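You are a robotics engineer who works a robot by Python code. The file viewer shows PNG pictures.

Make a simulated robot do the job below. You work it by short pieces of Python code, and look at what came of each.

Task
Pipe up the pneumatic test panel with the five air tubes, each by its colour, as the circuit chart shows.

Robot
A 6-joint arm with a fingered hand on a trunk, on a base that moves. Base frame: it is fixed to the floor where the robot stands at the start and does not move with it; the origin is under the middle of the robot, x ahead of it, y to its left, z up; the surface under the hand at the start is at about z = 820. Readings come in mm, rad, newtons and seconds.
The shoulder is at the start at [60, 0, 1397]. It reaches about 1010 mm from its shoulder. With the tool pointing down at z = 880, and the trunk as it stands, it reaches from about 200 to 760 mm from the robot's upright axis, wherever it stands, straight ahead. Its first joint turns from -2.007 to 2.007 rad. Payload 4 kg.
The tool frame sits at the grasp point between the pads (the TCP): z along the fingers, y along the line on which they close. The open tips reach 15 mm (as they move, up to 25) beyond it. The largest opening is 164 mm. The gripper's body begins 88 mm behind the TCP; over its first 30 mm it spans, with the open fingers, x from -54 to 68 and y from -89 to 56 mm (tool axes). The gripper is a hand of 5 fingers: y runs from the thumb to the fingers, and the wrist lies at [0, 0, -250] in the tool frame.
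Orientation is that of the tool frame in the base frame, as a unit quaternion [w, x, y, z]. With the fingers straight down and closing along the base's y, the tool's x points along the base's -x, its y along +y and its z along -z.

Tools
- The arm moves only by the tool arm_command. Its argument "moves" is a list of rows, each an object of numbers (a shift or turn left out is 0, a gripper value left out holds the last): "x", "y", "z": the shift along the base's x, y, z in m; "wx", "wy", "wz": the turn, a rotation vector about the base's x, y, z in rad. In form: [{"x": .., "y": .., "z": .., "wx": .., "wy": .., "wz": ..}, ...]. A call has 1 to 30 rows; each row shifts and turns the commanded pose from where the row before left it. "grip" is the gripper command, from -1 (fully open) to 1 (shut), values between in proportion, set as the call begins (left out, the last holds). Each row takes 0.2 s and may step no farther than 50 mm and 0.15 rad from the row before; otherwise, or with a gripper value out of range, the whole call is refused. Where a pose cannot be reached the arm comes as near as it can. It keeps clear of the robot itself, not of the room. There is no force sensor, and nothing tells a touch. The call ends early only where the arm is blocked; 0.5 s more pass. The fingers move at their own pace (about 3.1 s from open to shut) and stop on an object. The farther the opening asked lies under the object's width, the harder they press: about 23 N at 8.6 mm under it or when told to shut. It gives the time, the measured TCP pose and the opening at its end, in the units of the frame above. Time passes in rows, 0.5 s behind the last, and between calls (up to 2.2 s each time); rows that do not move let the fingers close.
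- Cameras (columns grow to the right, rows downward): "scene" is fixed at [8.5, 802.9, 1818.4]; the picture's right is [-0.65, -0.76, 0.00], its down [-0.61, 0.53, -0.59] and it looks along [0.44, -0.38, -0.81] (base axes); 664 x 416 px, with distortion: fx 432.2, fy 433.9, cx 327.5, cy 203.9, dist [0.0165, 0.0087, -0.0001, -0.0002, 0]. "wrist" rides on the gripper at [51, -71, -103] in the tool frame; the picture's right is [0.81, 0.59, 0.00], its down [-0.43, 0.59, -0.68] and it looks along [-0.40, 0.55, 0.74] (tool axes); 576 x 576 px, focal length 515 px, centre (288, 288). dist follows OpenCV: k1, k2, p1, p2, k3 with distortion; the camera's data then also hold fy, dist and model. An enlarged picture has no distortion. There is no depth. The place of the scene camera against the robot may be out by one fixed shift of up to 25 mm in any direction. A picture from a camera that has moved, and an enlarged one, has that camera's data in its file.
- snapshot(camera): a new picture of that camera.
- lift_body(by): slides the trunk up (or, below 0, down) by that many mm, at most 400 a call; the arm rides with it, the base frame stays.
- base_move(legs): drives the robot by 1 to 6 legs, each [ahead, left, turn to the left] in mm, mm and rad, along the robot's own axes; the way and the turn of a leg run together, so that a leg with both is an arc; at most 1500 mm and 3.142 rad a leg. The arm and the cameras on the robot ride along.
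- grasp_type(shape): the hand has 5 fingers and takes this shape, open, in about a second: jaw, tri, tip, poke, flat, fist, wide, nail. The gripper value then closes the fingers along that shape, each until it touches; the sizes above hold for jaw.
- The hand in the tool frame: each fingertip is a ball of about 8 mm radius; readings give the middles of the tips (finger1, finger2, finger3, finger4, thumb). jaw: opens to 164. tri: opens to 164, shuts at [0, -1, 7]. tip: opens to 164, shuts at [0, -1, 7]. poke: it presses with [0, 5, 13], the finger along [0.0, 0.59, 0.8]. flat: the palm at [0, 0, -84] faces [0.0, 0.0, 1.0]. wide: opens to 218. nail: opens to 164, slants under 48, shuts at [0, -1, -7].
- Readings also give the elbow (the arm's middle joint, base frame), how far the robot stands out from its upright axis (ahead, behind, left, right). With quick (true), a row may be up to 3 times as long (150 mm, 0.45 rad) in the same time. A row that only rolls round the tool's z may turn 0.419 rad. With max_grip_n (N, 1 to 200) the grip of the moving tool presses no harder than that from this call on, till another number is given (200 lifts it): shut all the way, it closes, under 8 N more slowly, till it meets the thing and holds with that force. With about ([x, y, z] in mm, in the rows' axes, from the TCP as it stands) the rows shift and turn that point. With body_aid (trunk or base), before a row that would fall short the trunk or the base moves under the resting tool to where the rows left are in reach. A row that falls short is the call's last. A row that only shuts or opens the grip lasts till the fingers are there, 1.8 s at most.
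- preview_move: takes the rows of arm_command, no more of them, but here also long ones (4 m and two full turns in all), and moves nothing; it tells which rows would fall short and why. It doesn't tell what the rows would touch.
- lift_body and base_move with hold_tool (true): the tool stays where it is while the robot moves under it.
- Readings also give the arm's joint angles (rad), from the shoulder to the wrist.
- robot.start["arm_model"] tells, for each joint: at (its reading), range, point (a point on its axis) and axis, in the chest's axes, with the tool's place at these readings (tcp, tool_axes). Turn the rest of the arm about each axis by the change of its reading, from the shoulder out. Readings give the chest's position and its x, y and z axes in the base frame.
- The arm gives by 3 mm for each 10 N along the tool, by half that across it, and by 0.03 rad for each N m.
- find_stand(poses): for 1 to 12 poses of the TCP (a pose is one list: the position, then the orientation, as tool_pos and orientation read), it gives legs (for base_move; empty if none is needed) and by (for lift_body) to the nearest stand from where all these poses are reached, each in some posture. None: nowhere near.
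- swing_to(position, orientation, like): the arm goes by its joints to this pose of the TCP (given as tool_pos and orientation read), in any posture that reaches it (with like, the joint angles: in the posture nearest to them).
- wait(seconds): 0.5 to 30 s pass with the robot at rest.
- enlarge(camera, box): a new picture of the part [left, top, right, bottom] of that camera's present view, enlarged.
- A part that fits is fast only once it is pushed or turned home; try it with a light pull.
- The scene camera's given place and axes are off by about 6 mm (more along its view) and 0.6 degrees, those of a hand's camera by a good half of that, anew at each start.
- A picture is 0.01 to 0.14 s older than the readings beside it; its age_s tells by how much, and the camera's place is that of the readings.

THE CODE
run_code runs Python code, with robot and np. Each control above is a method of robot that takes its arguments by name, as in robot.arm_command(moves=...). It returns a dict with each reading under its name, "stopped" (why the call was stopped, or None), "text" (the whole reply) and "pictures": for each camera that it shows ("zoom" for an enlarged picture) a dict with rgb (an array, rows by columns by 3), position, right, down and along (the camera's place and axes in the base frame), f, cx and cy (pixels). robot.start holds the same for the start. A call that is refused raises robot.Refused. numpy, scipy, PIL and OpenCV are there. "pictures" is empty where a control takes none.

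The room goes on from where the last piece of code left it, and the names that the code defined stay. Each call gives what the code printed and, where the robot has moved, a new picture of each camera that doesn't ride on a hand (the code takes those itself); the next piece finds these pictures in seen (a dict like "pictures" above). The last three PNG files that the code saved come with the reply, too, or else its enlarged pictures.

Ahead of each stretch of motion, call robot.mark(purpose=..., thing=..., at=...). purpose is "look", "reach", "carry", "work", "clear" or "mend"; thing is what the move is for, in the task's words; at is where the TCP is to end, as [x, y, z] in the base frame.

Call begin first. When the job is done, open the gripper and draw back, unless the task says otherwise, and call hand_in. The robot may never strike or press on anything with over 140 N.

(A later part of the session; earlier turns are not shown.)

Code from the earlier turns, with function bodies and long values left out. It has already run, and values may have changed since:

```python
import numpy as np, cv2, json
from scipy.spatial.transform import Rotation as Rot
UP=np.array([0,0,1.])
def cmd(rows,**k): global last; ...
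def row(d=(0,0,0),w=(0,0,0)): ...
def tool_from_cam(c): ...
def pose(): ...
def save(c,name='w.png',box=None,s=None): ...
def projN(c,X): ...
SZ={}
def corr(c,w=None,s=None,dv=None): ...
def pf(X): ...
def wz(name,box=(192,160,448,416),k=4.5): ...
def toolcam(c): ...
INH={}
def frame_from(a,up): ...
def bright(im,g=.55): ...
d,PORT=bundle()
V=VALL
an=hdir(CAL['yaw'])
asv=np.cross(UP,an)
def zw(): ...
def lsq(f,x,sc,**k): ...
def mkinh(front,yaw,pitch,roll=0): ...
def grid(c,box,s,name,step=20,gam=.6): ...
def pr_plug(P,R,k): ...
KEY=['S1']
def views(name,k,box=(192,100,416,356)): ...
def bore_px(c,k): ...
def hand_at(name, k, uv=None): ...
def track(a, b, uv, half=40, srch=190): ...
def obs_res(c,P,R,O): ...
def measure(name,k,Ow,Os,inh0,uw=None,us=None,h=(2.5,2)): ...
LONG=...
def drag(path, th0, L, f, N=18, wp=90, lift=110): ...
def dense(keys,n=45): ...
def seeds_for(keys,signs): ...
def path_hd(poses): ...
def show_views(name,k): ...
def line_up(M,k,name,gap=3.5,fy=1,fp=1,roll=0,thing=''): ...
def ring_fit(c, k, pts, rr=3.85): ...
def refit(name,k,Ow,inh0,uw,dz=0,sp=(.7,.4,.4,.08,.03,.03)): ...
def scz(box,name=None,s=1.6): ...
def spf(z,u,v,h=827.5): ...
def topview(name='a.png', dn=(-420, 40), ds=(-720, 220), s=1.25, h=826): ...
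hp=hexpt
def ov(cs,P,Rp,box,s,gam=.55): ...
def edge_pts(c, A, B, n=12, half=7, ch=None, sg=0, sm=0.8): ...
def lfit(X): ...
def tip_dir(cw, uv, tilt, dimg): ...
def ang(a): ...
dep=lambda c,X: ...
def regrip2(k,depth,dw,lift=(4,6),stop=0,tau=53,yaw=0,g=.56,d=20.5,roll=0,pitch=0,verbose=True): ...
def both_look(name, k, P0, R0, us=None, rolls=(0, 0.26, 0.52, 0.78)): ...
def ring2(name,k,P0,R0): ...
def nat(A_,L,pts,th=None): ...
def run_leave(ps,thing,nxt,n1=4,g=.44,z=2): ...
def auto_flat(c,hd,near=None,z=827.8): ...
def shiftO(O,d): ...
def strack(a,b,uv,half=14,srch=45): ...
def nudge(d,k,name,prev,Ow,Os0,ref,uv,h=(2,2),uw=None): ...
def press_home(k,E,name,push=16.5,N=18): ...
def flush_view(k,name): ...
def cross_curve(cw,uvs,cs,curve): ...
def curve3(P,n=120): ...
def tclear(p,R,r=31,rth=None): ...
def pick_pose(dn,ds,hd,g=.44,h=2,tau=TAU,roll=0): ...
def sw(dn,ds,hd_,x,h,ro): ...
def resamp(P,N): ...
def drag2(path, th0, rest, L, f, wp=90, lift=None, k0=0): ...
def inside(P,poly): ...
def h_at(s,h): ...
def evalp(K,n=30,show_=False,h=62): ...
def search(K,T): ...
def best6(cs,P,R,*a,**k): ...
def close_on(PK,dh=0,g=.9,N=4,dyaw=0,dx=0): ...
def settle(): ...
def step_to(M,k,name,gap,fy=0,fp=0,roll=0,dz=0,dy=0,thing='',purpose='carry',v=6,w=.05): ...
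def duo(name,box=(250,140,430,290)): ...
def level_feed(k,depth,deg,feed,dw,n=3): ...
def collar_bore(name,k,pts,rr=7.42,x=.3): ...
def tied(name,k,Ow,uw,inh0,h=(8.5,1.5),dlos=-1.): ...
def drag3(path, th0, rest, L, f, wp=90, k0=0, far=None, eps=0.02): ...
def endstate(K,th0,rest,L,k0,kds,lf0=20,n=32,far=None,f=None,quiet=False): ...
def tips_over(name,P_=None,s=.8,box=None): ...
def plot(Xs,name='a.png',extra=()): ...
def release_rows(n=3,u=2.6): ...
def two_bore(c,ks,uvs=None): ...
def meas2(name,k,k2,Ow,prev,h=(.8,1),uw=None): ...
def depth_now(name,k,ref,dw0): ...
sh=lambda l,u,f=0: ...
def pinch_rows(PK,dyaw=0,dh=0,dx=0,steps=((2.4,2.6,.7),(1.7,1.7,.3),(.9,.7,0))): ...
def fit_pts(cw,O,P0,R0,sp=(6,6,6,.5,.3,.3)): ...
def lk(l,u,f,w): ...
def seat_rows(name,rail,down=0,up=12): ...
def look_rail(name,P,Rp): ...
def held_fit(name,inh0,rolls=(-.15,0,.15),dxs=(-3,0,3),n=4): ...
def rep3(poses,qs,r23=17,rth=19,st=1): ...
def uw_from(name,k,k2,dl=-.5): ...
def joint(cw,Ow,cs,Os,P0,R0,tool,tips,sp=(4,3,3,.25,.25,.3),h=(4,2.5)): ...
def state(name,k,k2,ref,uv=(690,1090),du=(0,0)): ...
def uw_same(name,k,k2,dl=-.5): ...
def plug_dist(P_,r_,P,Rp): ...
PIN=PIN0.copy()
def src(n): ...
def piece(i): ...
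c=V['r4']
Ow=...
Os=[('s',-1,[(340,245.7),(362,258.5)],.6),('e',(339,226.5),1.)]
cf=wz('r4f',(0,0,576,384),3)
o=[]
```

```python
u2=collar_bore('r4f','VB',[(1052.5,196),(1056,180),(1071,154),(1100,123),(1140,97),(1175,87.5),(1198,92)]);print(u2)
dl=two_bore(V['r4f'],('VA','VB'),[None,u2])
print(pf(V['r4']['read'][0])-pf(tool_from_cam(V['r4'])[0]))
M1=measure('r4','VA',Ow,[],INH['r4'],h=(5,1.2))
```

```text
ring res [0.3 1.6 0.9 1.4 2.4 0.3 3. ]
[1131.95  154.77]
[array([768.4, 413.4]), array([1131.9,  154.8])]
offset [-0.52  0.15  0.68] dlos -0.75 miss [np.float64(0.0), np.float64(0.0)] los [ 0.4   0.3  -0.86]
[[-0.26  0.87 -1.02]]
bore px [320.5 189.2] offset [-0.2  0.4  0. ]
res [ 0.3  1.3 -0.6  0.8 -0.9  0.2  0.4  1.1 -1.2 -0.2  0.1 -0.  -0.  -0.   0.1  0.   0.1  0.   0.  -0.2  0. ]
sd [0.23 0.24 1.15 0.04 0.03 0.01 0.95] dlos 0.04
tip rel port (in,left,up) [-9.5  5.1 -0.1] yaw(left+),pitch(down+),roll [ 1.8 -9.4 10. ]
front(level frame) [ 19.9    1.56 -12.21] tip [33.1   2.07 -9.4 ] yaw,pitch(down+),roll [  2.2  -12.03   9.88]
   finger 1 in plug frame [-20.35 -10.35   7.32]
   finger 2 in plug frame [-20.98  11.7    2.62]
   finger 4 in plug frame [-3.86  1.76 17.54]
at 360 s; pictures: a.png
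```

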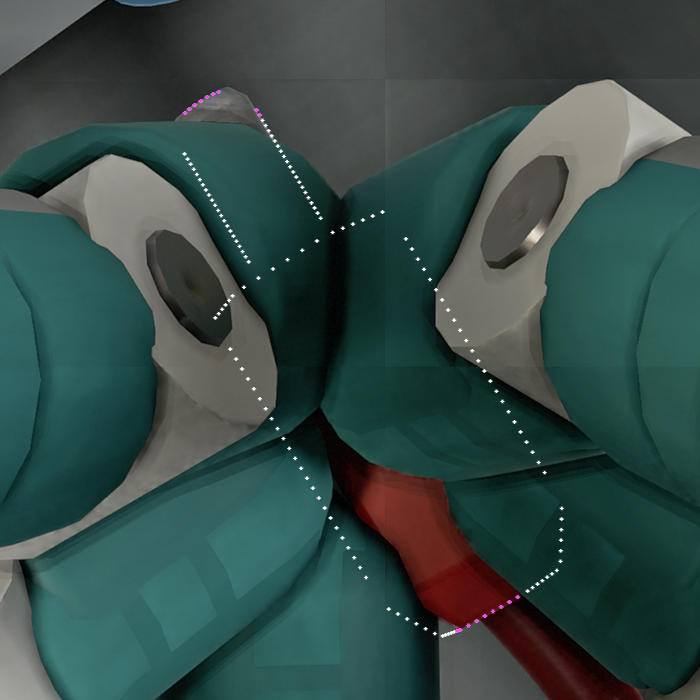

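```python
DL=[0.,1.]
def joint(cw,Ow,cs,Os,P0,R0,tool,tips,sp=(4,3,3,.25,.25,.3),h=(4,2.5)):
    piv=np.array([-19,0,0.]);mk=lambda x:(lambda Rr:(P0+R0@(x[:3]+piv)-Rr@piv,Rr))(R0@Rot.from_rotvec(x[3:6]).as_matrix())
    los=PORT[KEY[0]]-cw['position'];los/=np.linalg.norm(los);mid=tool[0]+tool[1]@(np.array(tips[1])+np.array(tips[2]))/2
    def f(x):
        P,R=mk(x);c2=dict(cw);c2['position']=cw['position']+los*x[6];m=frame_from(R[:,0],UP).T@(mid+los*x[6]-P)
        return np.r_[obs_res(c2,P,R,Ow),obs_res(cs,P,R,Os) if Os else [],x[:6]/np.array(sp),(x[6]-DL[0])/DL[1],m[1]/1.,(m[2]-h[0])/h[1]]
    o=lsq(f,np.zeros(7),[.3,.3,.3,.02,.02,.02,.3]);P,R=mk(o.x);C=np.linalg.pinv(o.jac.T@o.jac)
    print('res',o.fun.round(1));print('sd',np.sqrt(np.diag(C)).round(2),'dlos',o.x[6].round(2));return P,R,los*o.x[6]
DL[:]=[-.75,.35];M=measure('r4','VA',Ow,Os,INH['r4'],h=(4.5,1.5))
grid(SZ['r4'],(420,230,510,330),9,'b.png',10,.45)
```

```text
bore px [320.5 189.2] offset [-0.2  0.4  0. ]
res [ 0.5  1.7 -0.6  0.8 -1.8 -0.8 -0.3  0.3 -1.1 -0.7 -0.2 -2.5  1.2  0.5 -0.9 -0.1 -0.1  0.5  0.  -0.2 -0.  -3.1 -0.3  0.4]
sd [0.1  0.2  0.68 0.04 0.02 0.01 0.25] dlos -1.83
tip rel port (in,left,up) [-10.3   4.2   2.6] yaw(left+),pitch(down+),roll [  1.  -11.4  10.3]
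front(level frame) [ 19.84   1.34 -11.62] tip [32.93  1.66 -8.33] yaw,pitch(down+),roll [  1.39 -14.11  10.16]
   finger 1 in plug frame [-20.06 -10.38   7.49]
   finger 2 in plug frame [-21.03  11.66   2.78]
   finger 4 in plug frame [-3.28  1.87 17.06]
at 360 s; pictures: a.png, b.png
```

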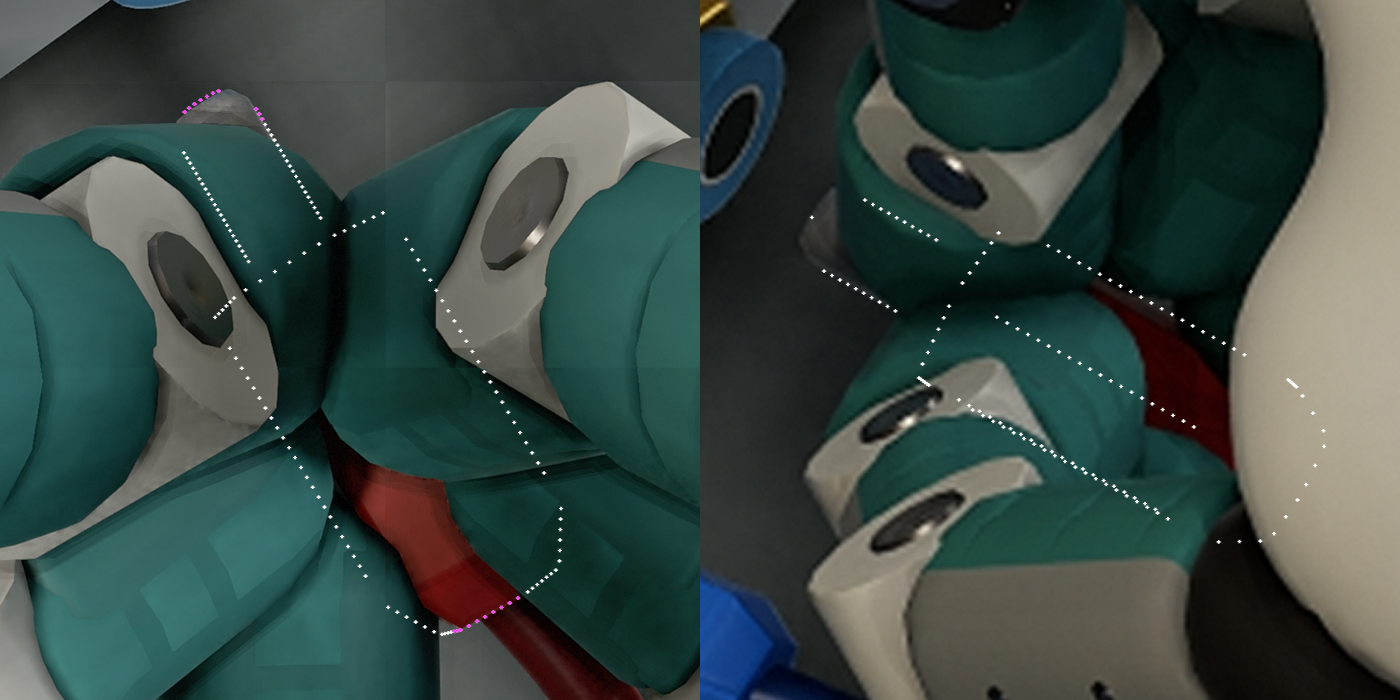

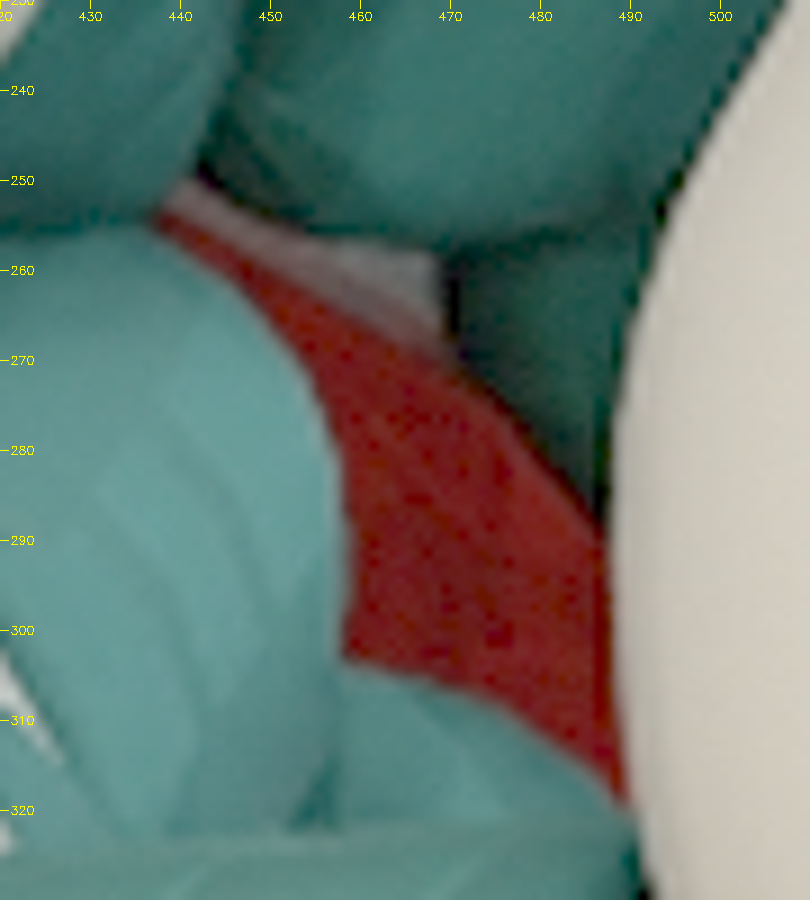

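```python
Os=[('s',-1,[(340,245.7),(362,258.5)],.7),('e',(339,226.5),1.5),('l',(hp(-24,120),hp(0,120)),[(441,254),(466,268)],.8)]
DL[:]=[-.75,.35];M=measure('r4','VA',Ow,Os,INH['r4'],h=(4.5,1.5))
```

```text
bore px [320.5 189.2] offset [-0.2  0.4  0. ]
res [ 0.5  0.9 -0.   1.2 -2.6 -1.9  0.3  0.4 -1.  -0.6 -0.2 -2.2  0.6  1.3 -0.9  0.4 -0.6 -0.1 -0.   0.  -0.2 -0.2 -0.  -2.2 -0.7  1.4]
sd [0.08 0.18 0.26 0.04 0.01 0.01 0.25] dlos -1.52
tip rel port (in,left,up) [-10.3   4.1   2.8] yaw(left+),pitch(down+),roll [ -0.  -14.8   8.3]
front(level frame) [ 19.93   1.41 -11.87] tip [32.81  1.5  -7.82] yaw,pitch(down+),roll [  0.37 -17.47   8.2 ]
   finger 1 in plug frame [-19.51 -10.87   8.55]
   finger 2 in plug frame [-20.91  11.33   4.78]
   finger 4 in plug frame [-2.26  1.15 17.56]
at 360 s; pictures: a.png
```

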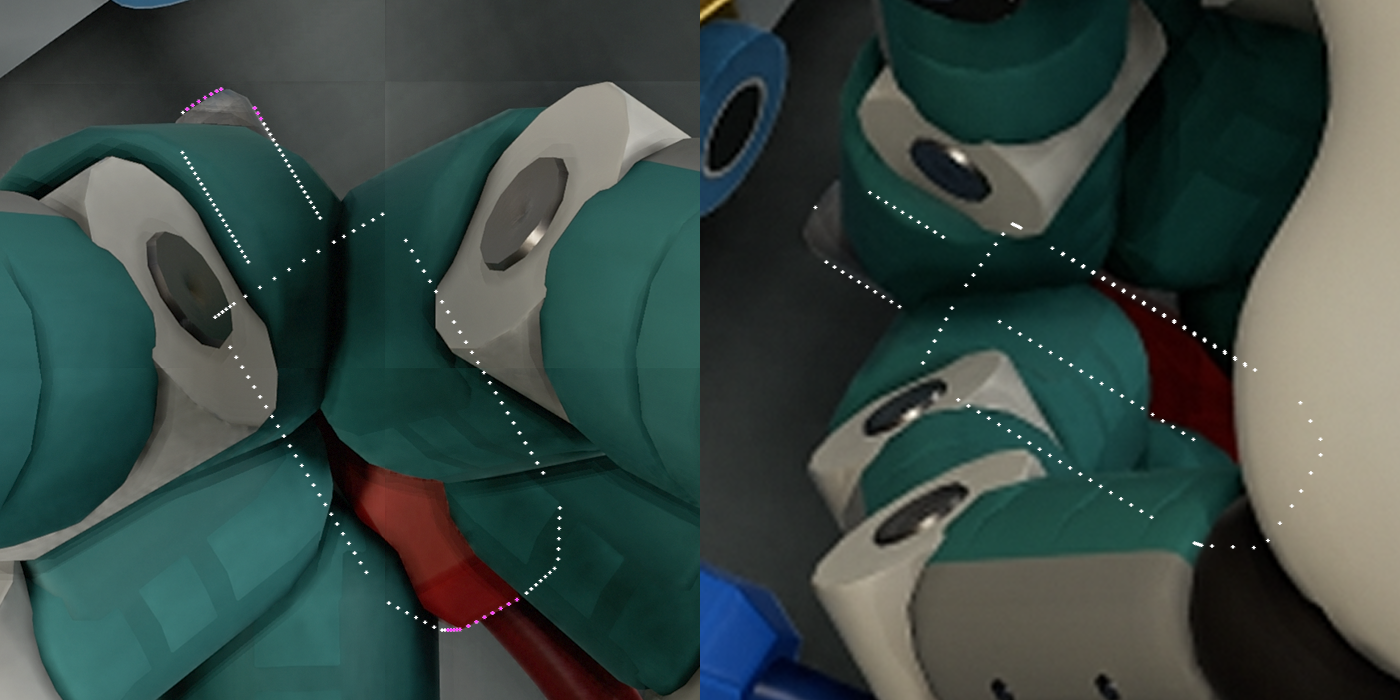

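```python
step_to(M,'VA','r5',3.0,fy=0,fp=.42,thing='red tube',dz=-.3)
print(track('r4','r5',(640,1000),36,40),bore_px(V['r5'],'VA'),bore_px(SZ['r5'],'VA'))
grid(V['r5'],(200,230,500,470),3.6,'a.png',20,.55);grid(SZ['r5'],(270,150,400,280),7.5,'b.png',10,.55)
```

```text
asked [ 8.5 -4.1  0.3] [[10.7, 8.6, 7.1], [-10.9, 9.4, 7.0]] 12.3
(array([642, 998]), 0.96) [260.48 329.24] [309.06 198.59]
at 361 s; pictures: scene, a.png, b.png
```

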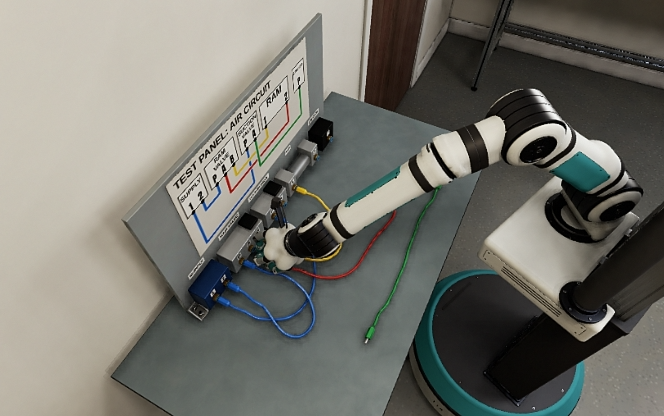

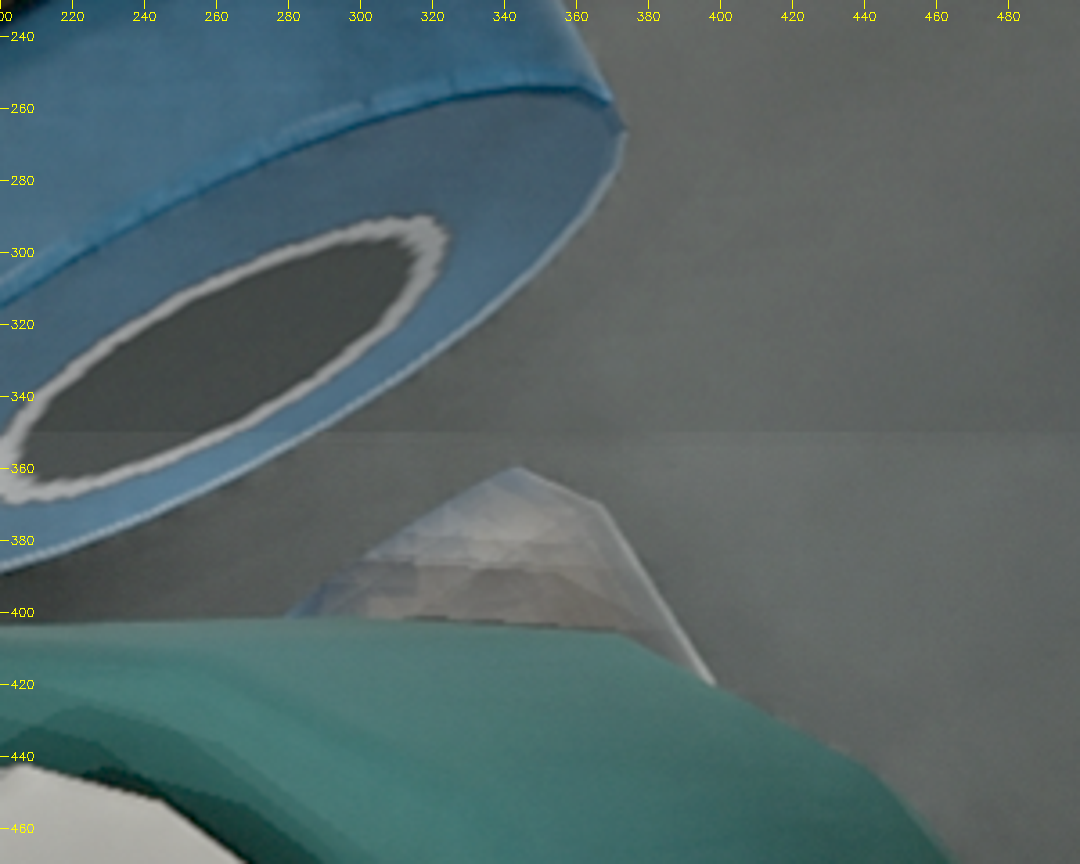

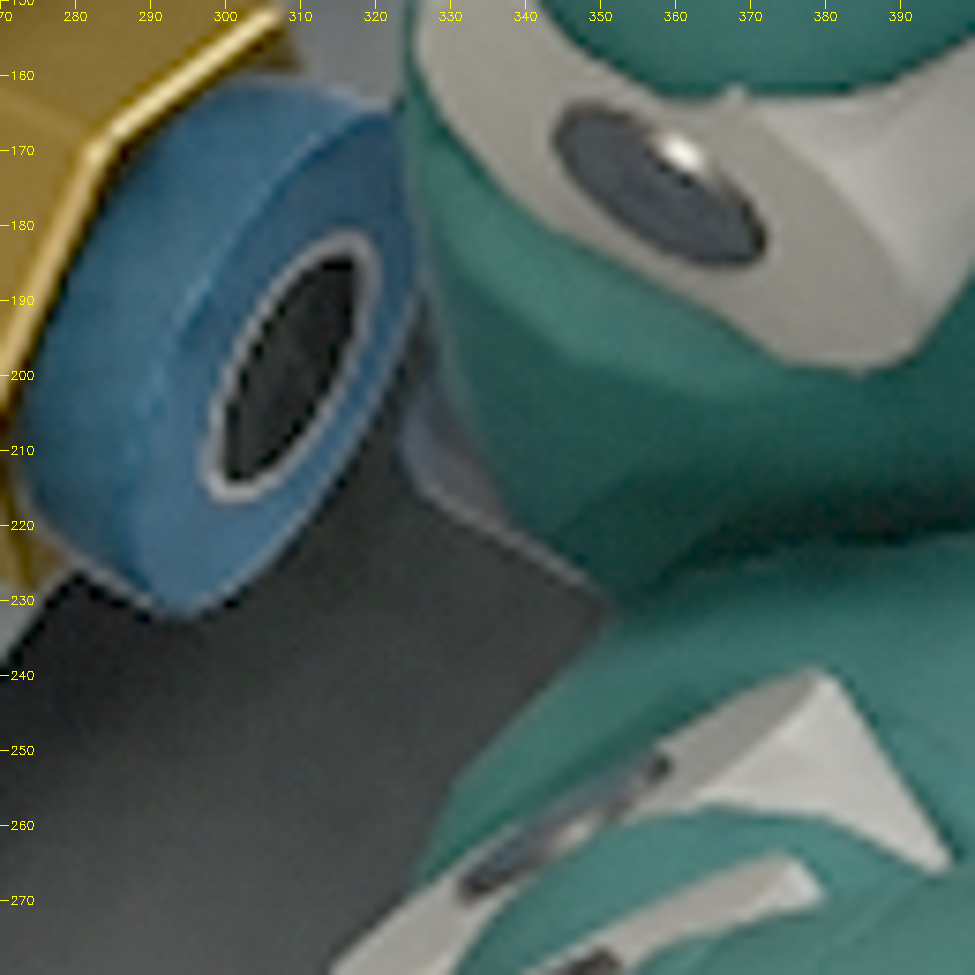

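```python
def shiftO2(O,d): return [(o[0],o[1],np.array(o[2])+d,o[3]) if o[0] in('p','l','s') else (o[0],np.array(o[1])+d,o[2]) for o in O]
Ow5=shiftO2(Ow[:5],np.array([2,-2]))+[('s',1,[(374.5,380),(397.5,419)],1.2),('e',(320,373),1.5)]
Os5=[('s',-1,[(328,217.3),(348,228.7)],.7),('e',(323.8,206),1.5)]
M=measure('r5','VA',Ow5,Os5,INH['r4'],h=(6,1.2),us=np.array([308.9,198.8]))
grid(SZ['r5'],(380,180,500,300),8,'b.png',10,.45)
```

```text
bore px [260.5 329.2] offset [-0.7  0.7  0. ]
res [ 0.4  0.6  0.1  1.1 -4.  -3.2  0.7  0.9 -1.  -0.2 -0.6 -2.3  0.2  1.3 -0.5 -0.  -0.   0.2  0.2 -0.3 -0.  -2.3 -1.6  1.3]
sd [0.08 0.19 0.47 0.04 0.02 0.01 0.32] dlos -1.55
tip rel port (in,left,up) [-3.8 -1.4  0.3] yaw(left+),pitch(down+),roll [ -1.1 -12.8  11.3]
front(level frame) [ 19.8    1.46 -11.2 ] tip [32.33  1.28 -6.19] yaw,pitch(down+),roll [ -0.81 -21.8   11.46]
   finger 1 in plug frame [-18.82 -10.69   9.93]
   finger 2 in plug frame [-19.87  10.44   5.5 ]
   finger 4 in plug frame [-1.02  1.84 16.96]
at 361 s; pictures: a.png, b.png
```

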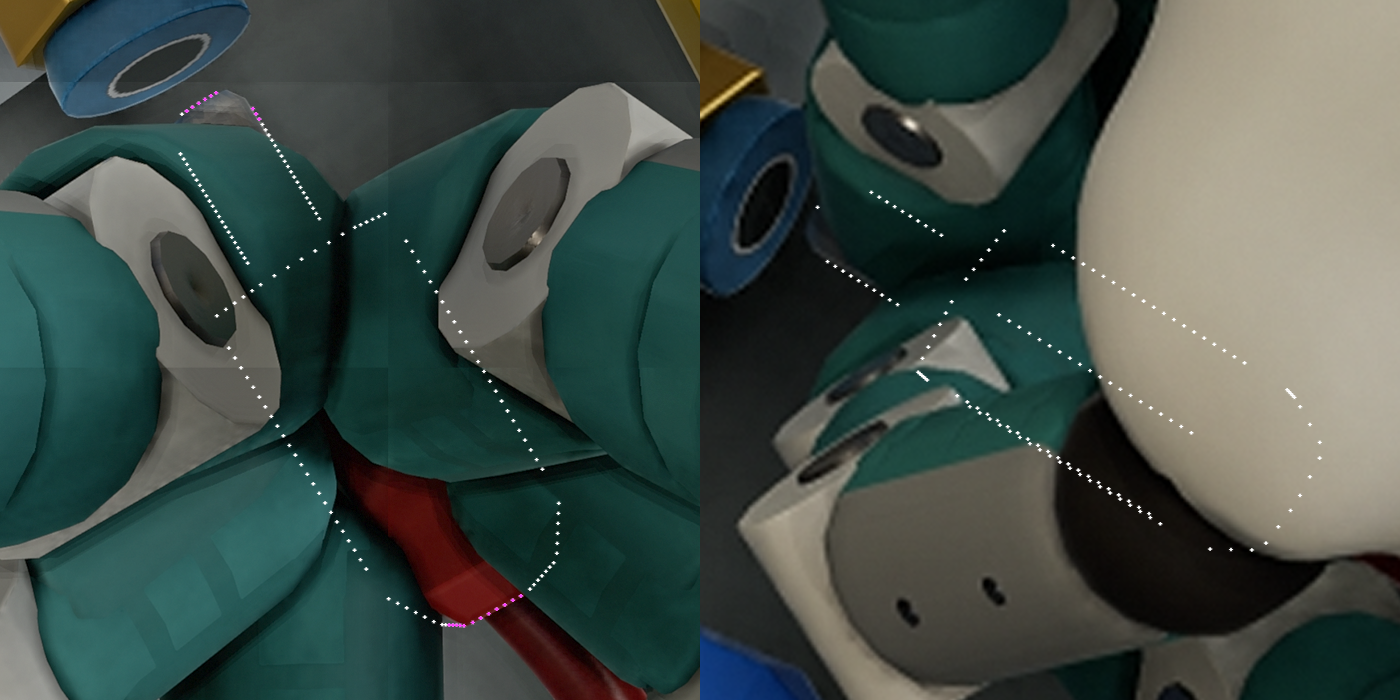

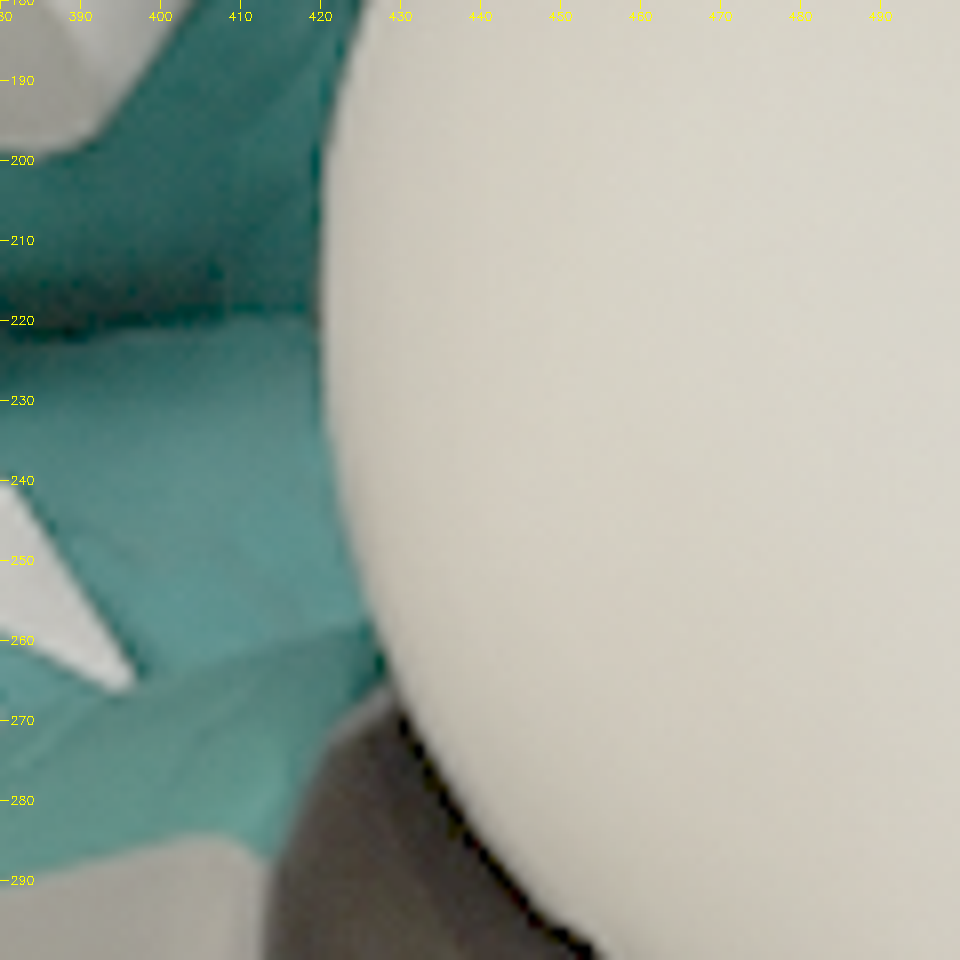

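```python
robot.mark(purpose='work',thing='put the stem into '+LONG['VA'],at=(pose()[0]+an*7+asv*1.3).tolist())
r=cmd([row(asv*.9+an*1.2),row(asv*.4+an*1.6)]);settle();views('r6','VA');print(r['fingertips'][1:3],track('r5','r6',(642,998),36,40),pf(V['r6']['read'][0])-pf(V['r5']['read'][0]))
print(track('r5','r6',(230,230),50,130),bore_px(V['r6'],'VA'))
grid(V['r6'],(200,250,500,490),3.6,'a.png',20,.55);grid(SZ['r6'],(270,150,400,280),7.5,'b.png',10,.55)
```

```text
[[10.7, 8.6, 7.1], [-10.9, 9.4, 7.0]] (array([643, 997]), 0.99) [[3.48 0.68 0.5 ]]
(array([276, 257]), 1.0) [303.73 355.98]
at 361 s; pictures: scene, a.png, b.png
```

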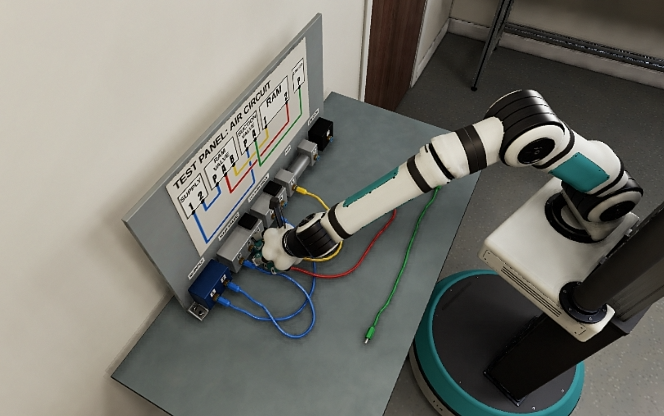

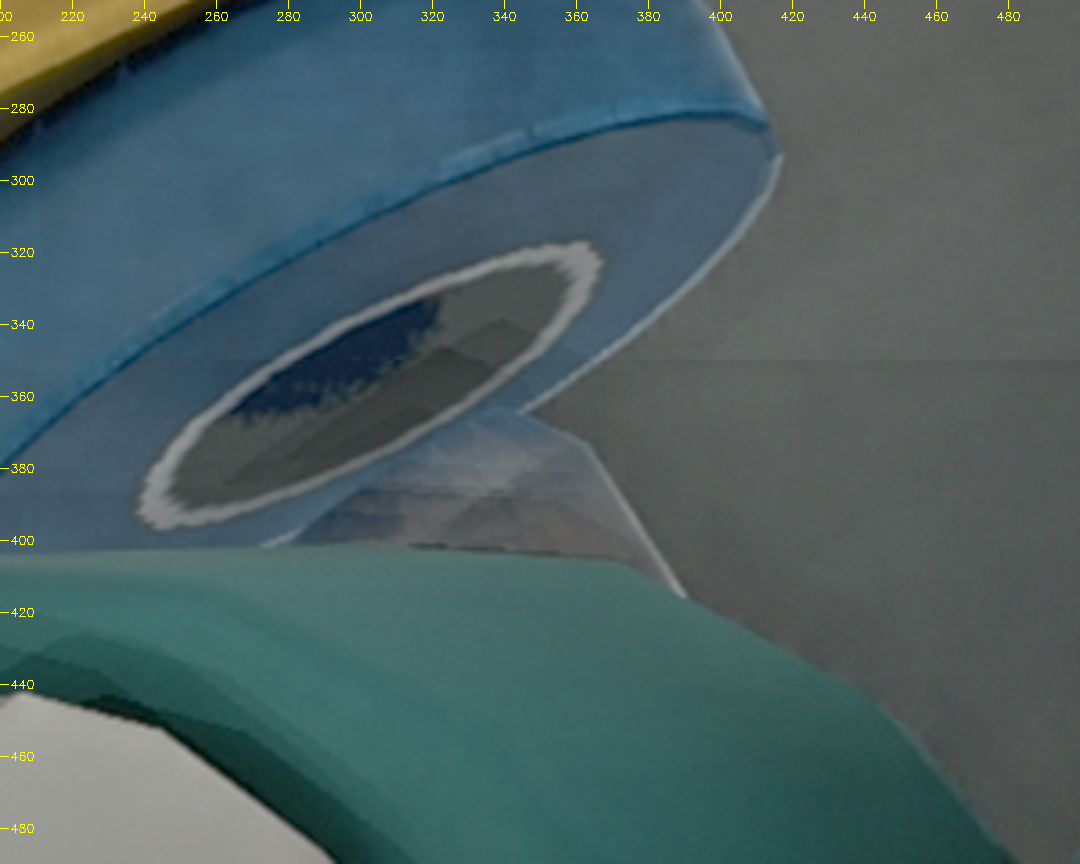

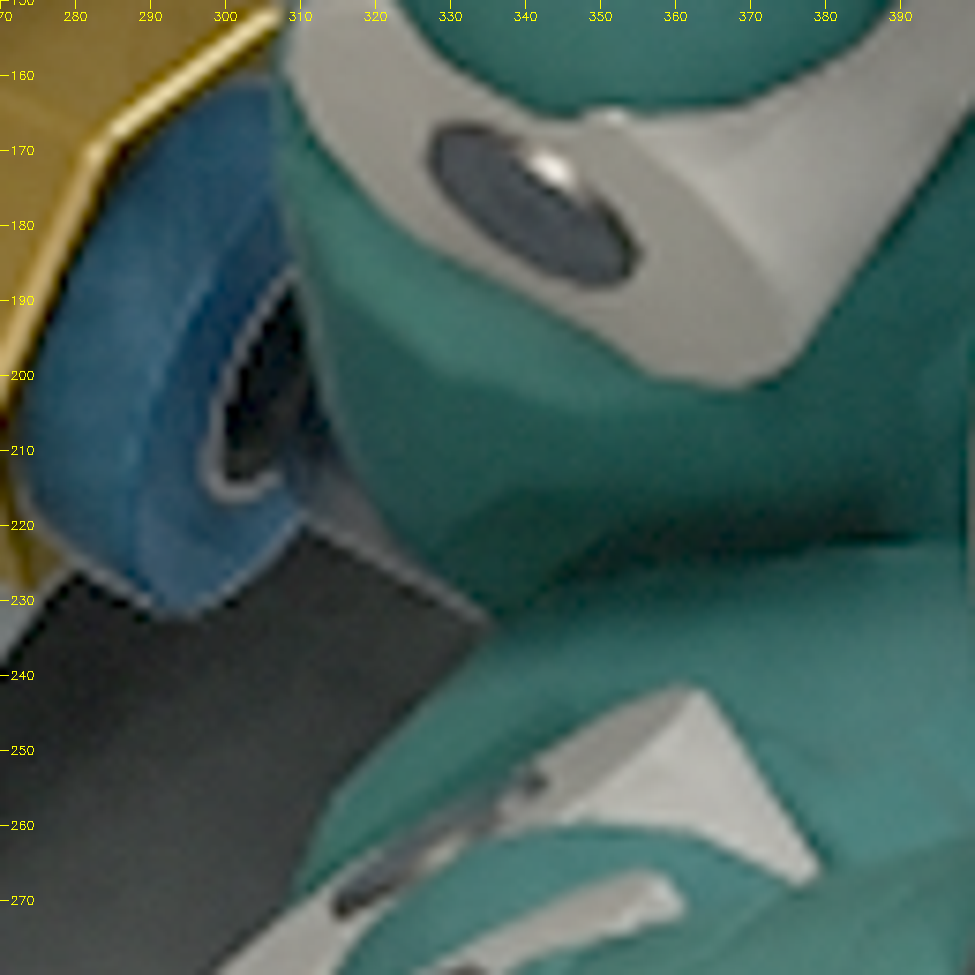

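```python
Ow6=shiftO2(Ow[:5],np.array([3,-3]))+[('s',1,[(367,379),(389,415)],1.2),('e',(314,376),2.5)]
Os6=[('s',-1,[(312,220.6),(332,232)],.7),('e',(307.5,210),1.5)]
uw=np.array([260.5,329.2])+[45,27];print(ring_fit(V['r6'],'VA',[(241,388),(255,370),(285,347),(320,329),(350,320),(364,321),(360,334),(330,358),(290,382),(255,394)]))
M=measure('r6','VA',Ow6,Os6,INH['r5'],h=(6.5,1.2),us=np.array([308.9,198.8]),uw=np.array([303.3,357.]))
cf=wz('r6f',(0,0,576,384),3);grid(cf,(940,100,1300,460),2.6,'b.png',20,.6)
```

```text
ring res [1.6 1.5 0.9 0.4 0.3 2.5 0.4 2.3 0.4 1.6]
[303.08 356.77]
bore px [303.3 357. ] offset [-0.1  0.  -0. ]
res [ 0.5  1.5 -0.2  0.9 -2.4 -1.   0.3  1.5 -1.2 -0.3 -0.4 -1.8  1.1 -0.2 -0.6  0.  -0.1  0.9  0.2  0.4  0.1 -1.4 -1.2 -0.4]
sd [0.1  0.2  0.67 0.04 0.02 0.01 0.29] dlos -1.23
tip rel port (in,left,up) [-1.   0.7 -0.6] yaw(left+),pitch(down+),roll [ 1.2 -7.2 14.1]
front(level frame) [ 19.96   1.87 -11.56] tip [32.92  2.24 -7.79] yaw,pitch(down+),roll [  1.65 -16.19  13.97]
   finger 1 in plug frame [-20.04 -10.1    8.96]
   finger 2 in plug frame [-20.18  10.75   3.26]
   finger 4 in plug frame [-2.81  2.55 17.1 ]
at 361 s; pictures: a.png, b.png
```

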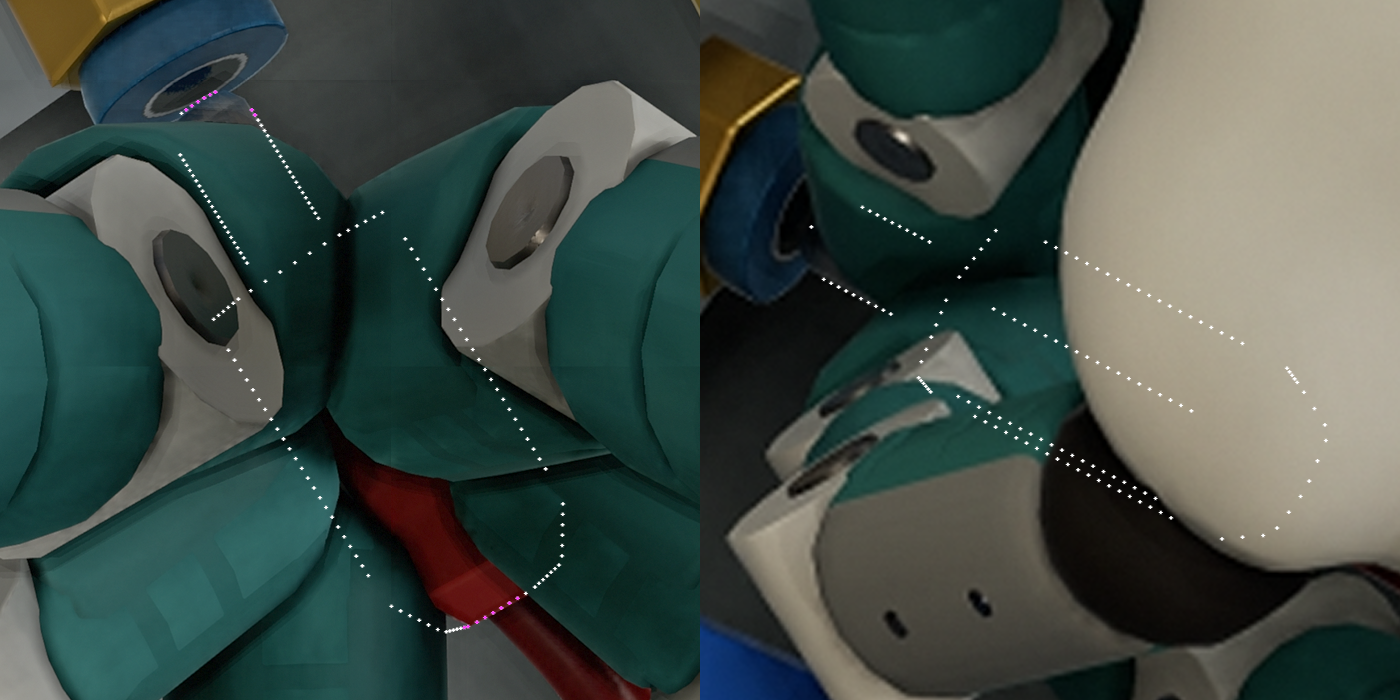

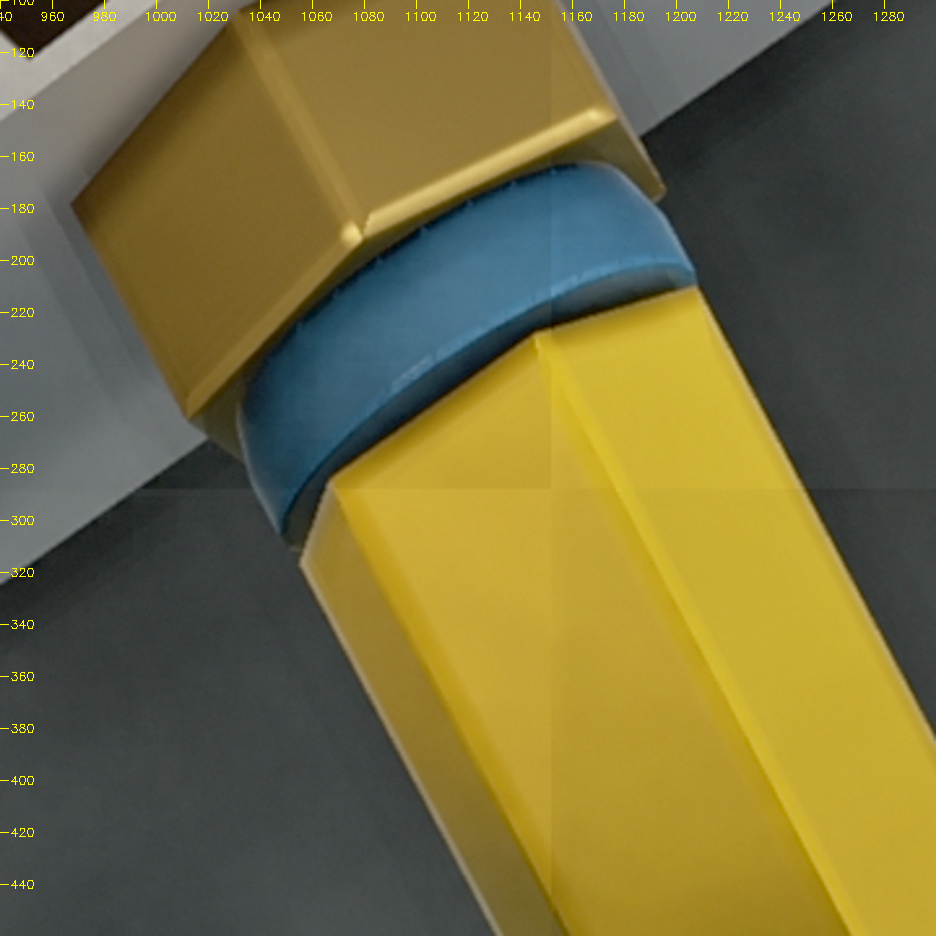

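```python
r=cmd([row(-asv*.4+UP*.6+an*.9),row(an*1.9+UP*.2),row(an*1.9+UP*.2)]);settle();views('r7','VA');print(r['fingertips'][1:3],track('r6','r7',(643,997),36,60),pf(V['r7']['read'][0])-pf(V['r6']['read'][0]))
print(track('r6','r7',(276,257),50,160))
save(np.hstack([bright(V[n]['rgb'][100:1150,100:900],.65) for n in('r6','r7')]),'a.png',s=.8);grid(SZ['r7'],(250,150,380,280),7.5,'b.png',10,.55)
```

```text
[[10.9, 9.9, 7.2], [-10.9, 9.4, 7.0]] (array([ 645, 1007]), 0.87) [[2.76 0.75 1.6 ]]
(array([332, 331]), 0.99)
at 362 s; pictures: scene, a.png, b.png
```

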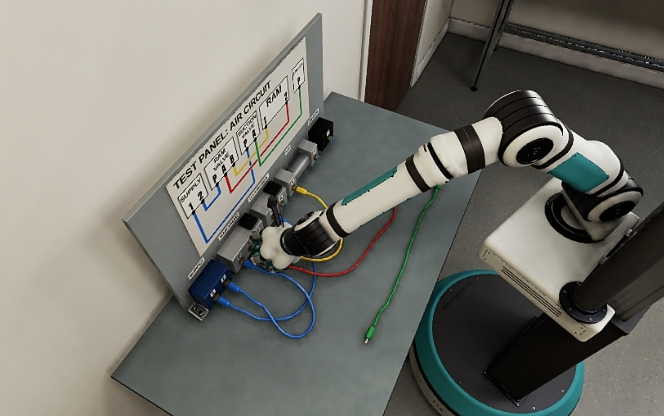

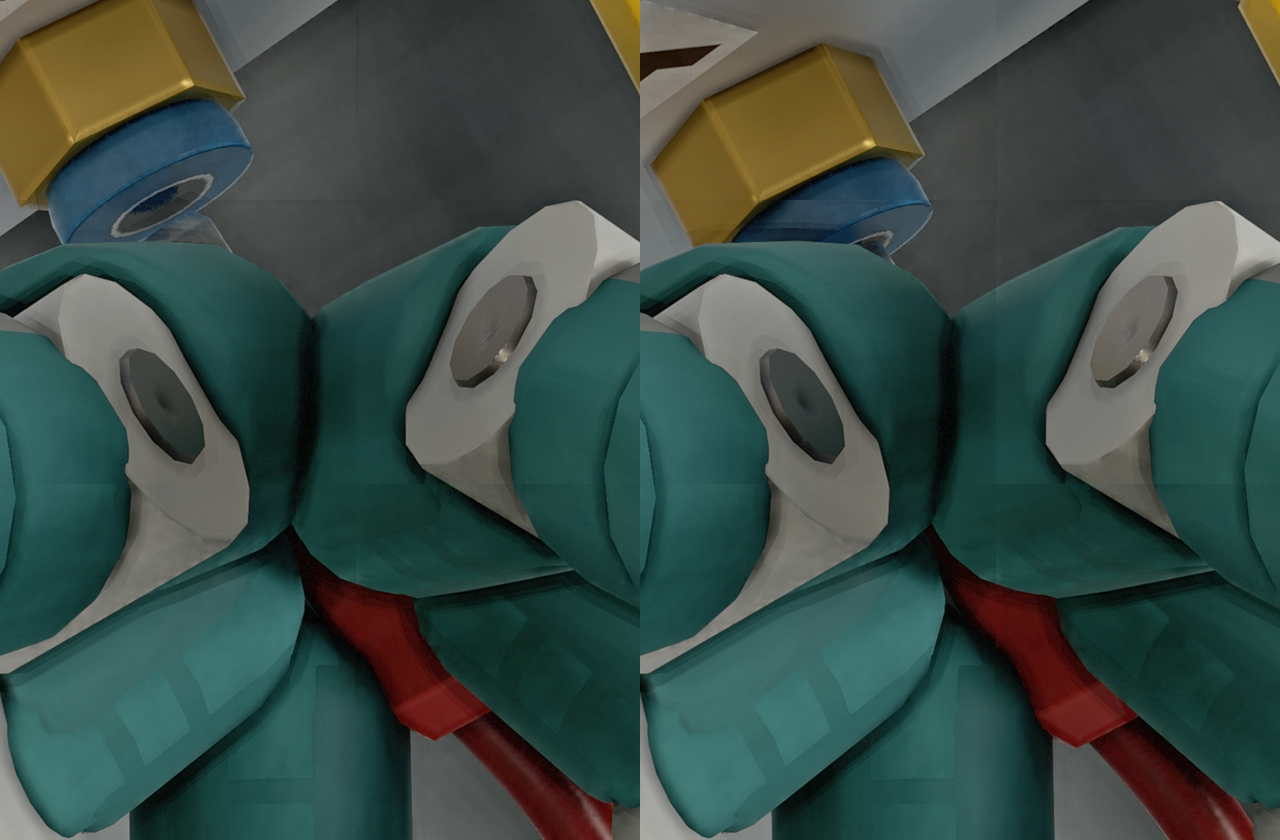

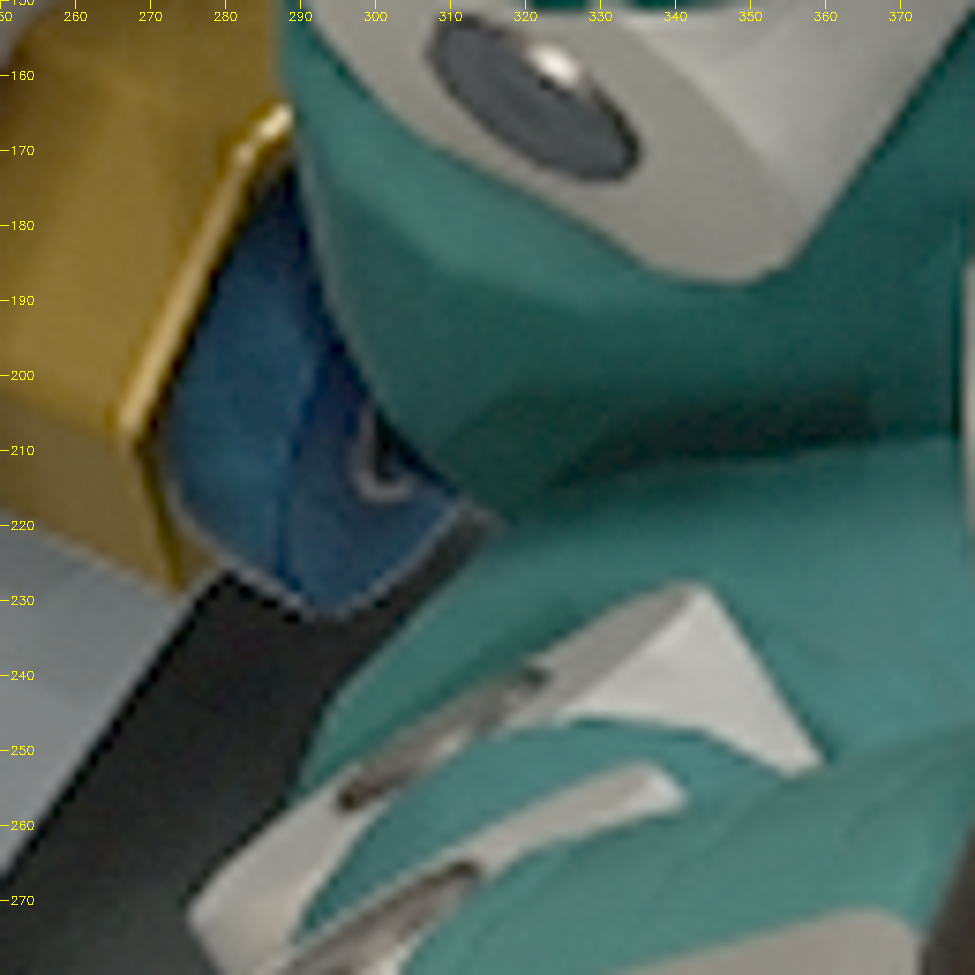

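```python
UW={'r6':np.array([303.3,357.])}
def follow(name,prev,k,ref,uvp,uvport=(276,257),dlos=-1.0):
    # bore place from tracking the fitting, plug slide from tracking its rear
    a0=UW[prev]+np.array(uvport)-UW['r6' if k=='VA' else ref];t_,sc=track(prev,name,a0.round(),50,160);UW[name]=UW[prev]+t_-a0.round()
    p,R,dw,cw=hand_at(name,k,UW[name]);los=PORT[k]-cw['position'];p=p+los/np.linalg.norm(los)*dlos
    t2,s2=track(ref,name,uvp,36,110);c=toolcam(V[name]);X=INH[ref][0]-INH[ref][1][:,0]*27;d=(X-c['position'])@c['along'];sh=(t2-np.array(uvp))*d/c['f'];e=INH[ref][1].T@(c['right']*sh[0]+c['down']*sh[1])
    print('port match',sc,'rear shift in plug frame',e.round(1),s2,end=' | ');P=p+R@(INH[ref][0]+INH[ref][1][:,0]*e[0]);pr_plug(P,R@INH[ref][1],k);return P,R@INH[ref][1],p,R,p-tool_from_cam(V[name])[0]
M7=follow('r7','r6','VA','r6',(643,997),dlos=-1.2);print(strack('r6','r7',(340,177)))
```

```text
bore px [359.3 431. ] offset [-0.2  0.5  0.1]
port match 0.99 rear shift in plug frame [-0.6  0.2  0.1] 0.87 | tip rel port (in,left,up) [3.4 1.  1. ] yaw(left+),pitch(down+),roll [ 1.4 -7.2 14.1]
(array([-19.56, -13.81]), np.float32(0.9995801))
at 362 s; pictures: none, as the robot has not moved
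```

```python
r=cmd([row(UP*.9+an*.5-asv*.4),row(UP*.4+an*1.0-asv*.2),row(an*.9)]);settle();views('r8','VA');print(r['fingertips'],pf(V['r8']['read'][0])-pf(V['r7']['read'][0]))
M8=follow('r8','r7','VA','r6',(643,997),dlos=-1.2);print(strack('r7','r8',(321,163)))
save(np.hstack([bright(V[n]['rgb'][100:1150,100:900],.6) for n in('r7','r8')]),'a.png',s=.8)
```

```text
[[9.9, -3.5, 3.9], [10.9, 9.9, 7.2], [-10.9, 9.4, 7.0], [-8.8, -2.4, 5.8], [0.0, -11.6, 6.3]] [[ 3.   -2.77  0.4 ]]
bore px [381.3 455. ] offset [-0.5  2.6  0.8]
port match 0.92 rear shift in plug frame [-1.  -0.   0.1] 0.86 | tip rel port (in,left,up) [4.5 0.9 2.6] yaw(left+),pitch(down+),roll [ 1.3 -7.1 14.2]
(array([ -1.69, -12.06]), np.float32(0.9969039))
at 363 s; pictures: scene, a.png
```

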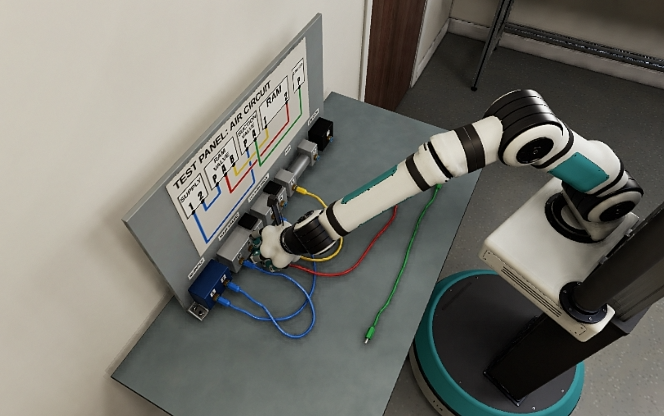

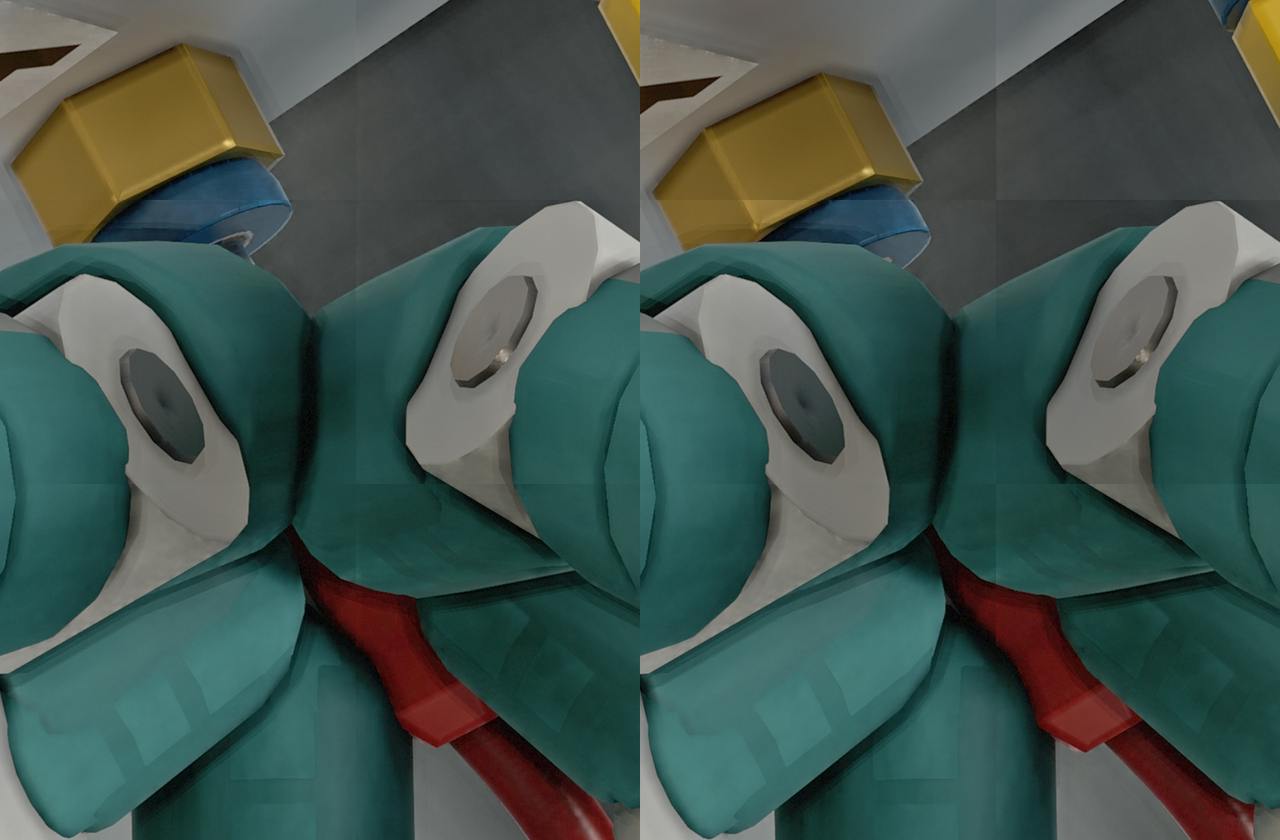

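```python
def true_step(a,b,k,uvw,uvs,half=45):
    t_,sc=track(a,b,uvw,half,160);dwp=t_-np.array(uvw,float);ds_,s2=strack(a,b,uvs)
    cw=corr(V[a]);X=PORT[k]+an*6+UP*8;d=(X-cw['position'])@cw['along'];Jw=np.array([(projN(cw,(X-e)[None])[0]-projN(cw,X[None])[0]) for e in(an,asv,UP)]).T
    cs=corr(SZ[a]);Y=PORT[k]-an*10+UP*20;Js=np.array([(projN(cs,(Y+e)[None])[0]-projN(cs,Y[None])[0]) for e in(an,asv,UP)]).T
    A=np.vstack([Jw/1.5,Js/.4]);y=np.r_[dwp/1.5,ds_/.4];x=np.linalg.lstsq(A,y,rcond=None)[0];print(a,b,'px',dwp,ds_,sc,round(float(s2),2),'step',x.round(2),'res',(A@x-y).round(1));return x,dwp
s56,_=true_step('r5','r6','VA',(200,160),(358,175));s67,d67=true_step('r6','r7','VA',(245,190),(340,177));s78,d78=true_step('r7','r8','VA',(300,260),(321,163))
print('tip rigid',np.array([-1,.7,-.6])+s67+s78)
```

```text
r5 r6 px [50. 25.] [-17.31   2.06] 0.98 0.99 step [ 2.85  1.98 -0.16] res [0.7 0.8 1.  0.6]
r6 r7 px [48. 78.] [-19.56 -13.81] 0.98 1.0 step [ 4.56 -0.24  1.52] res [0.7 0.8 1.  0.5]
r7 r8 px [ 6. 32.] [ -1.69 -12.06] 0.97 1.0 step [ 1.   -1.37  2.04] res [-0.3 -0.3 -0.3 -0.2]
tip rigid [ 4.56 -0.91  2.96]
at 363 s; pictures: none, as the robot has not moved
```

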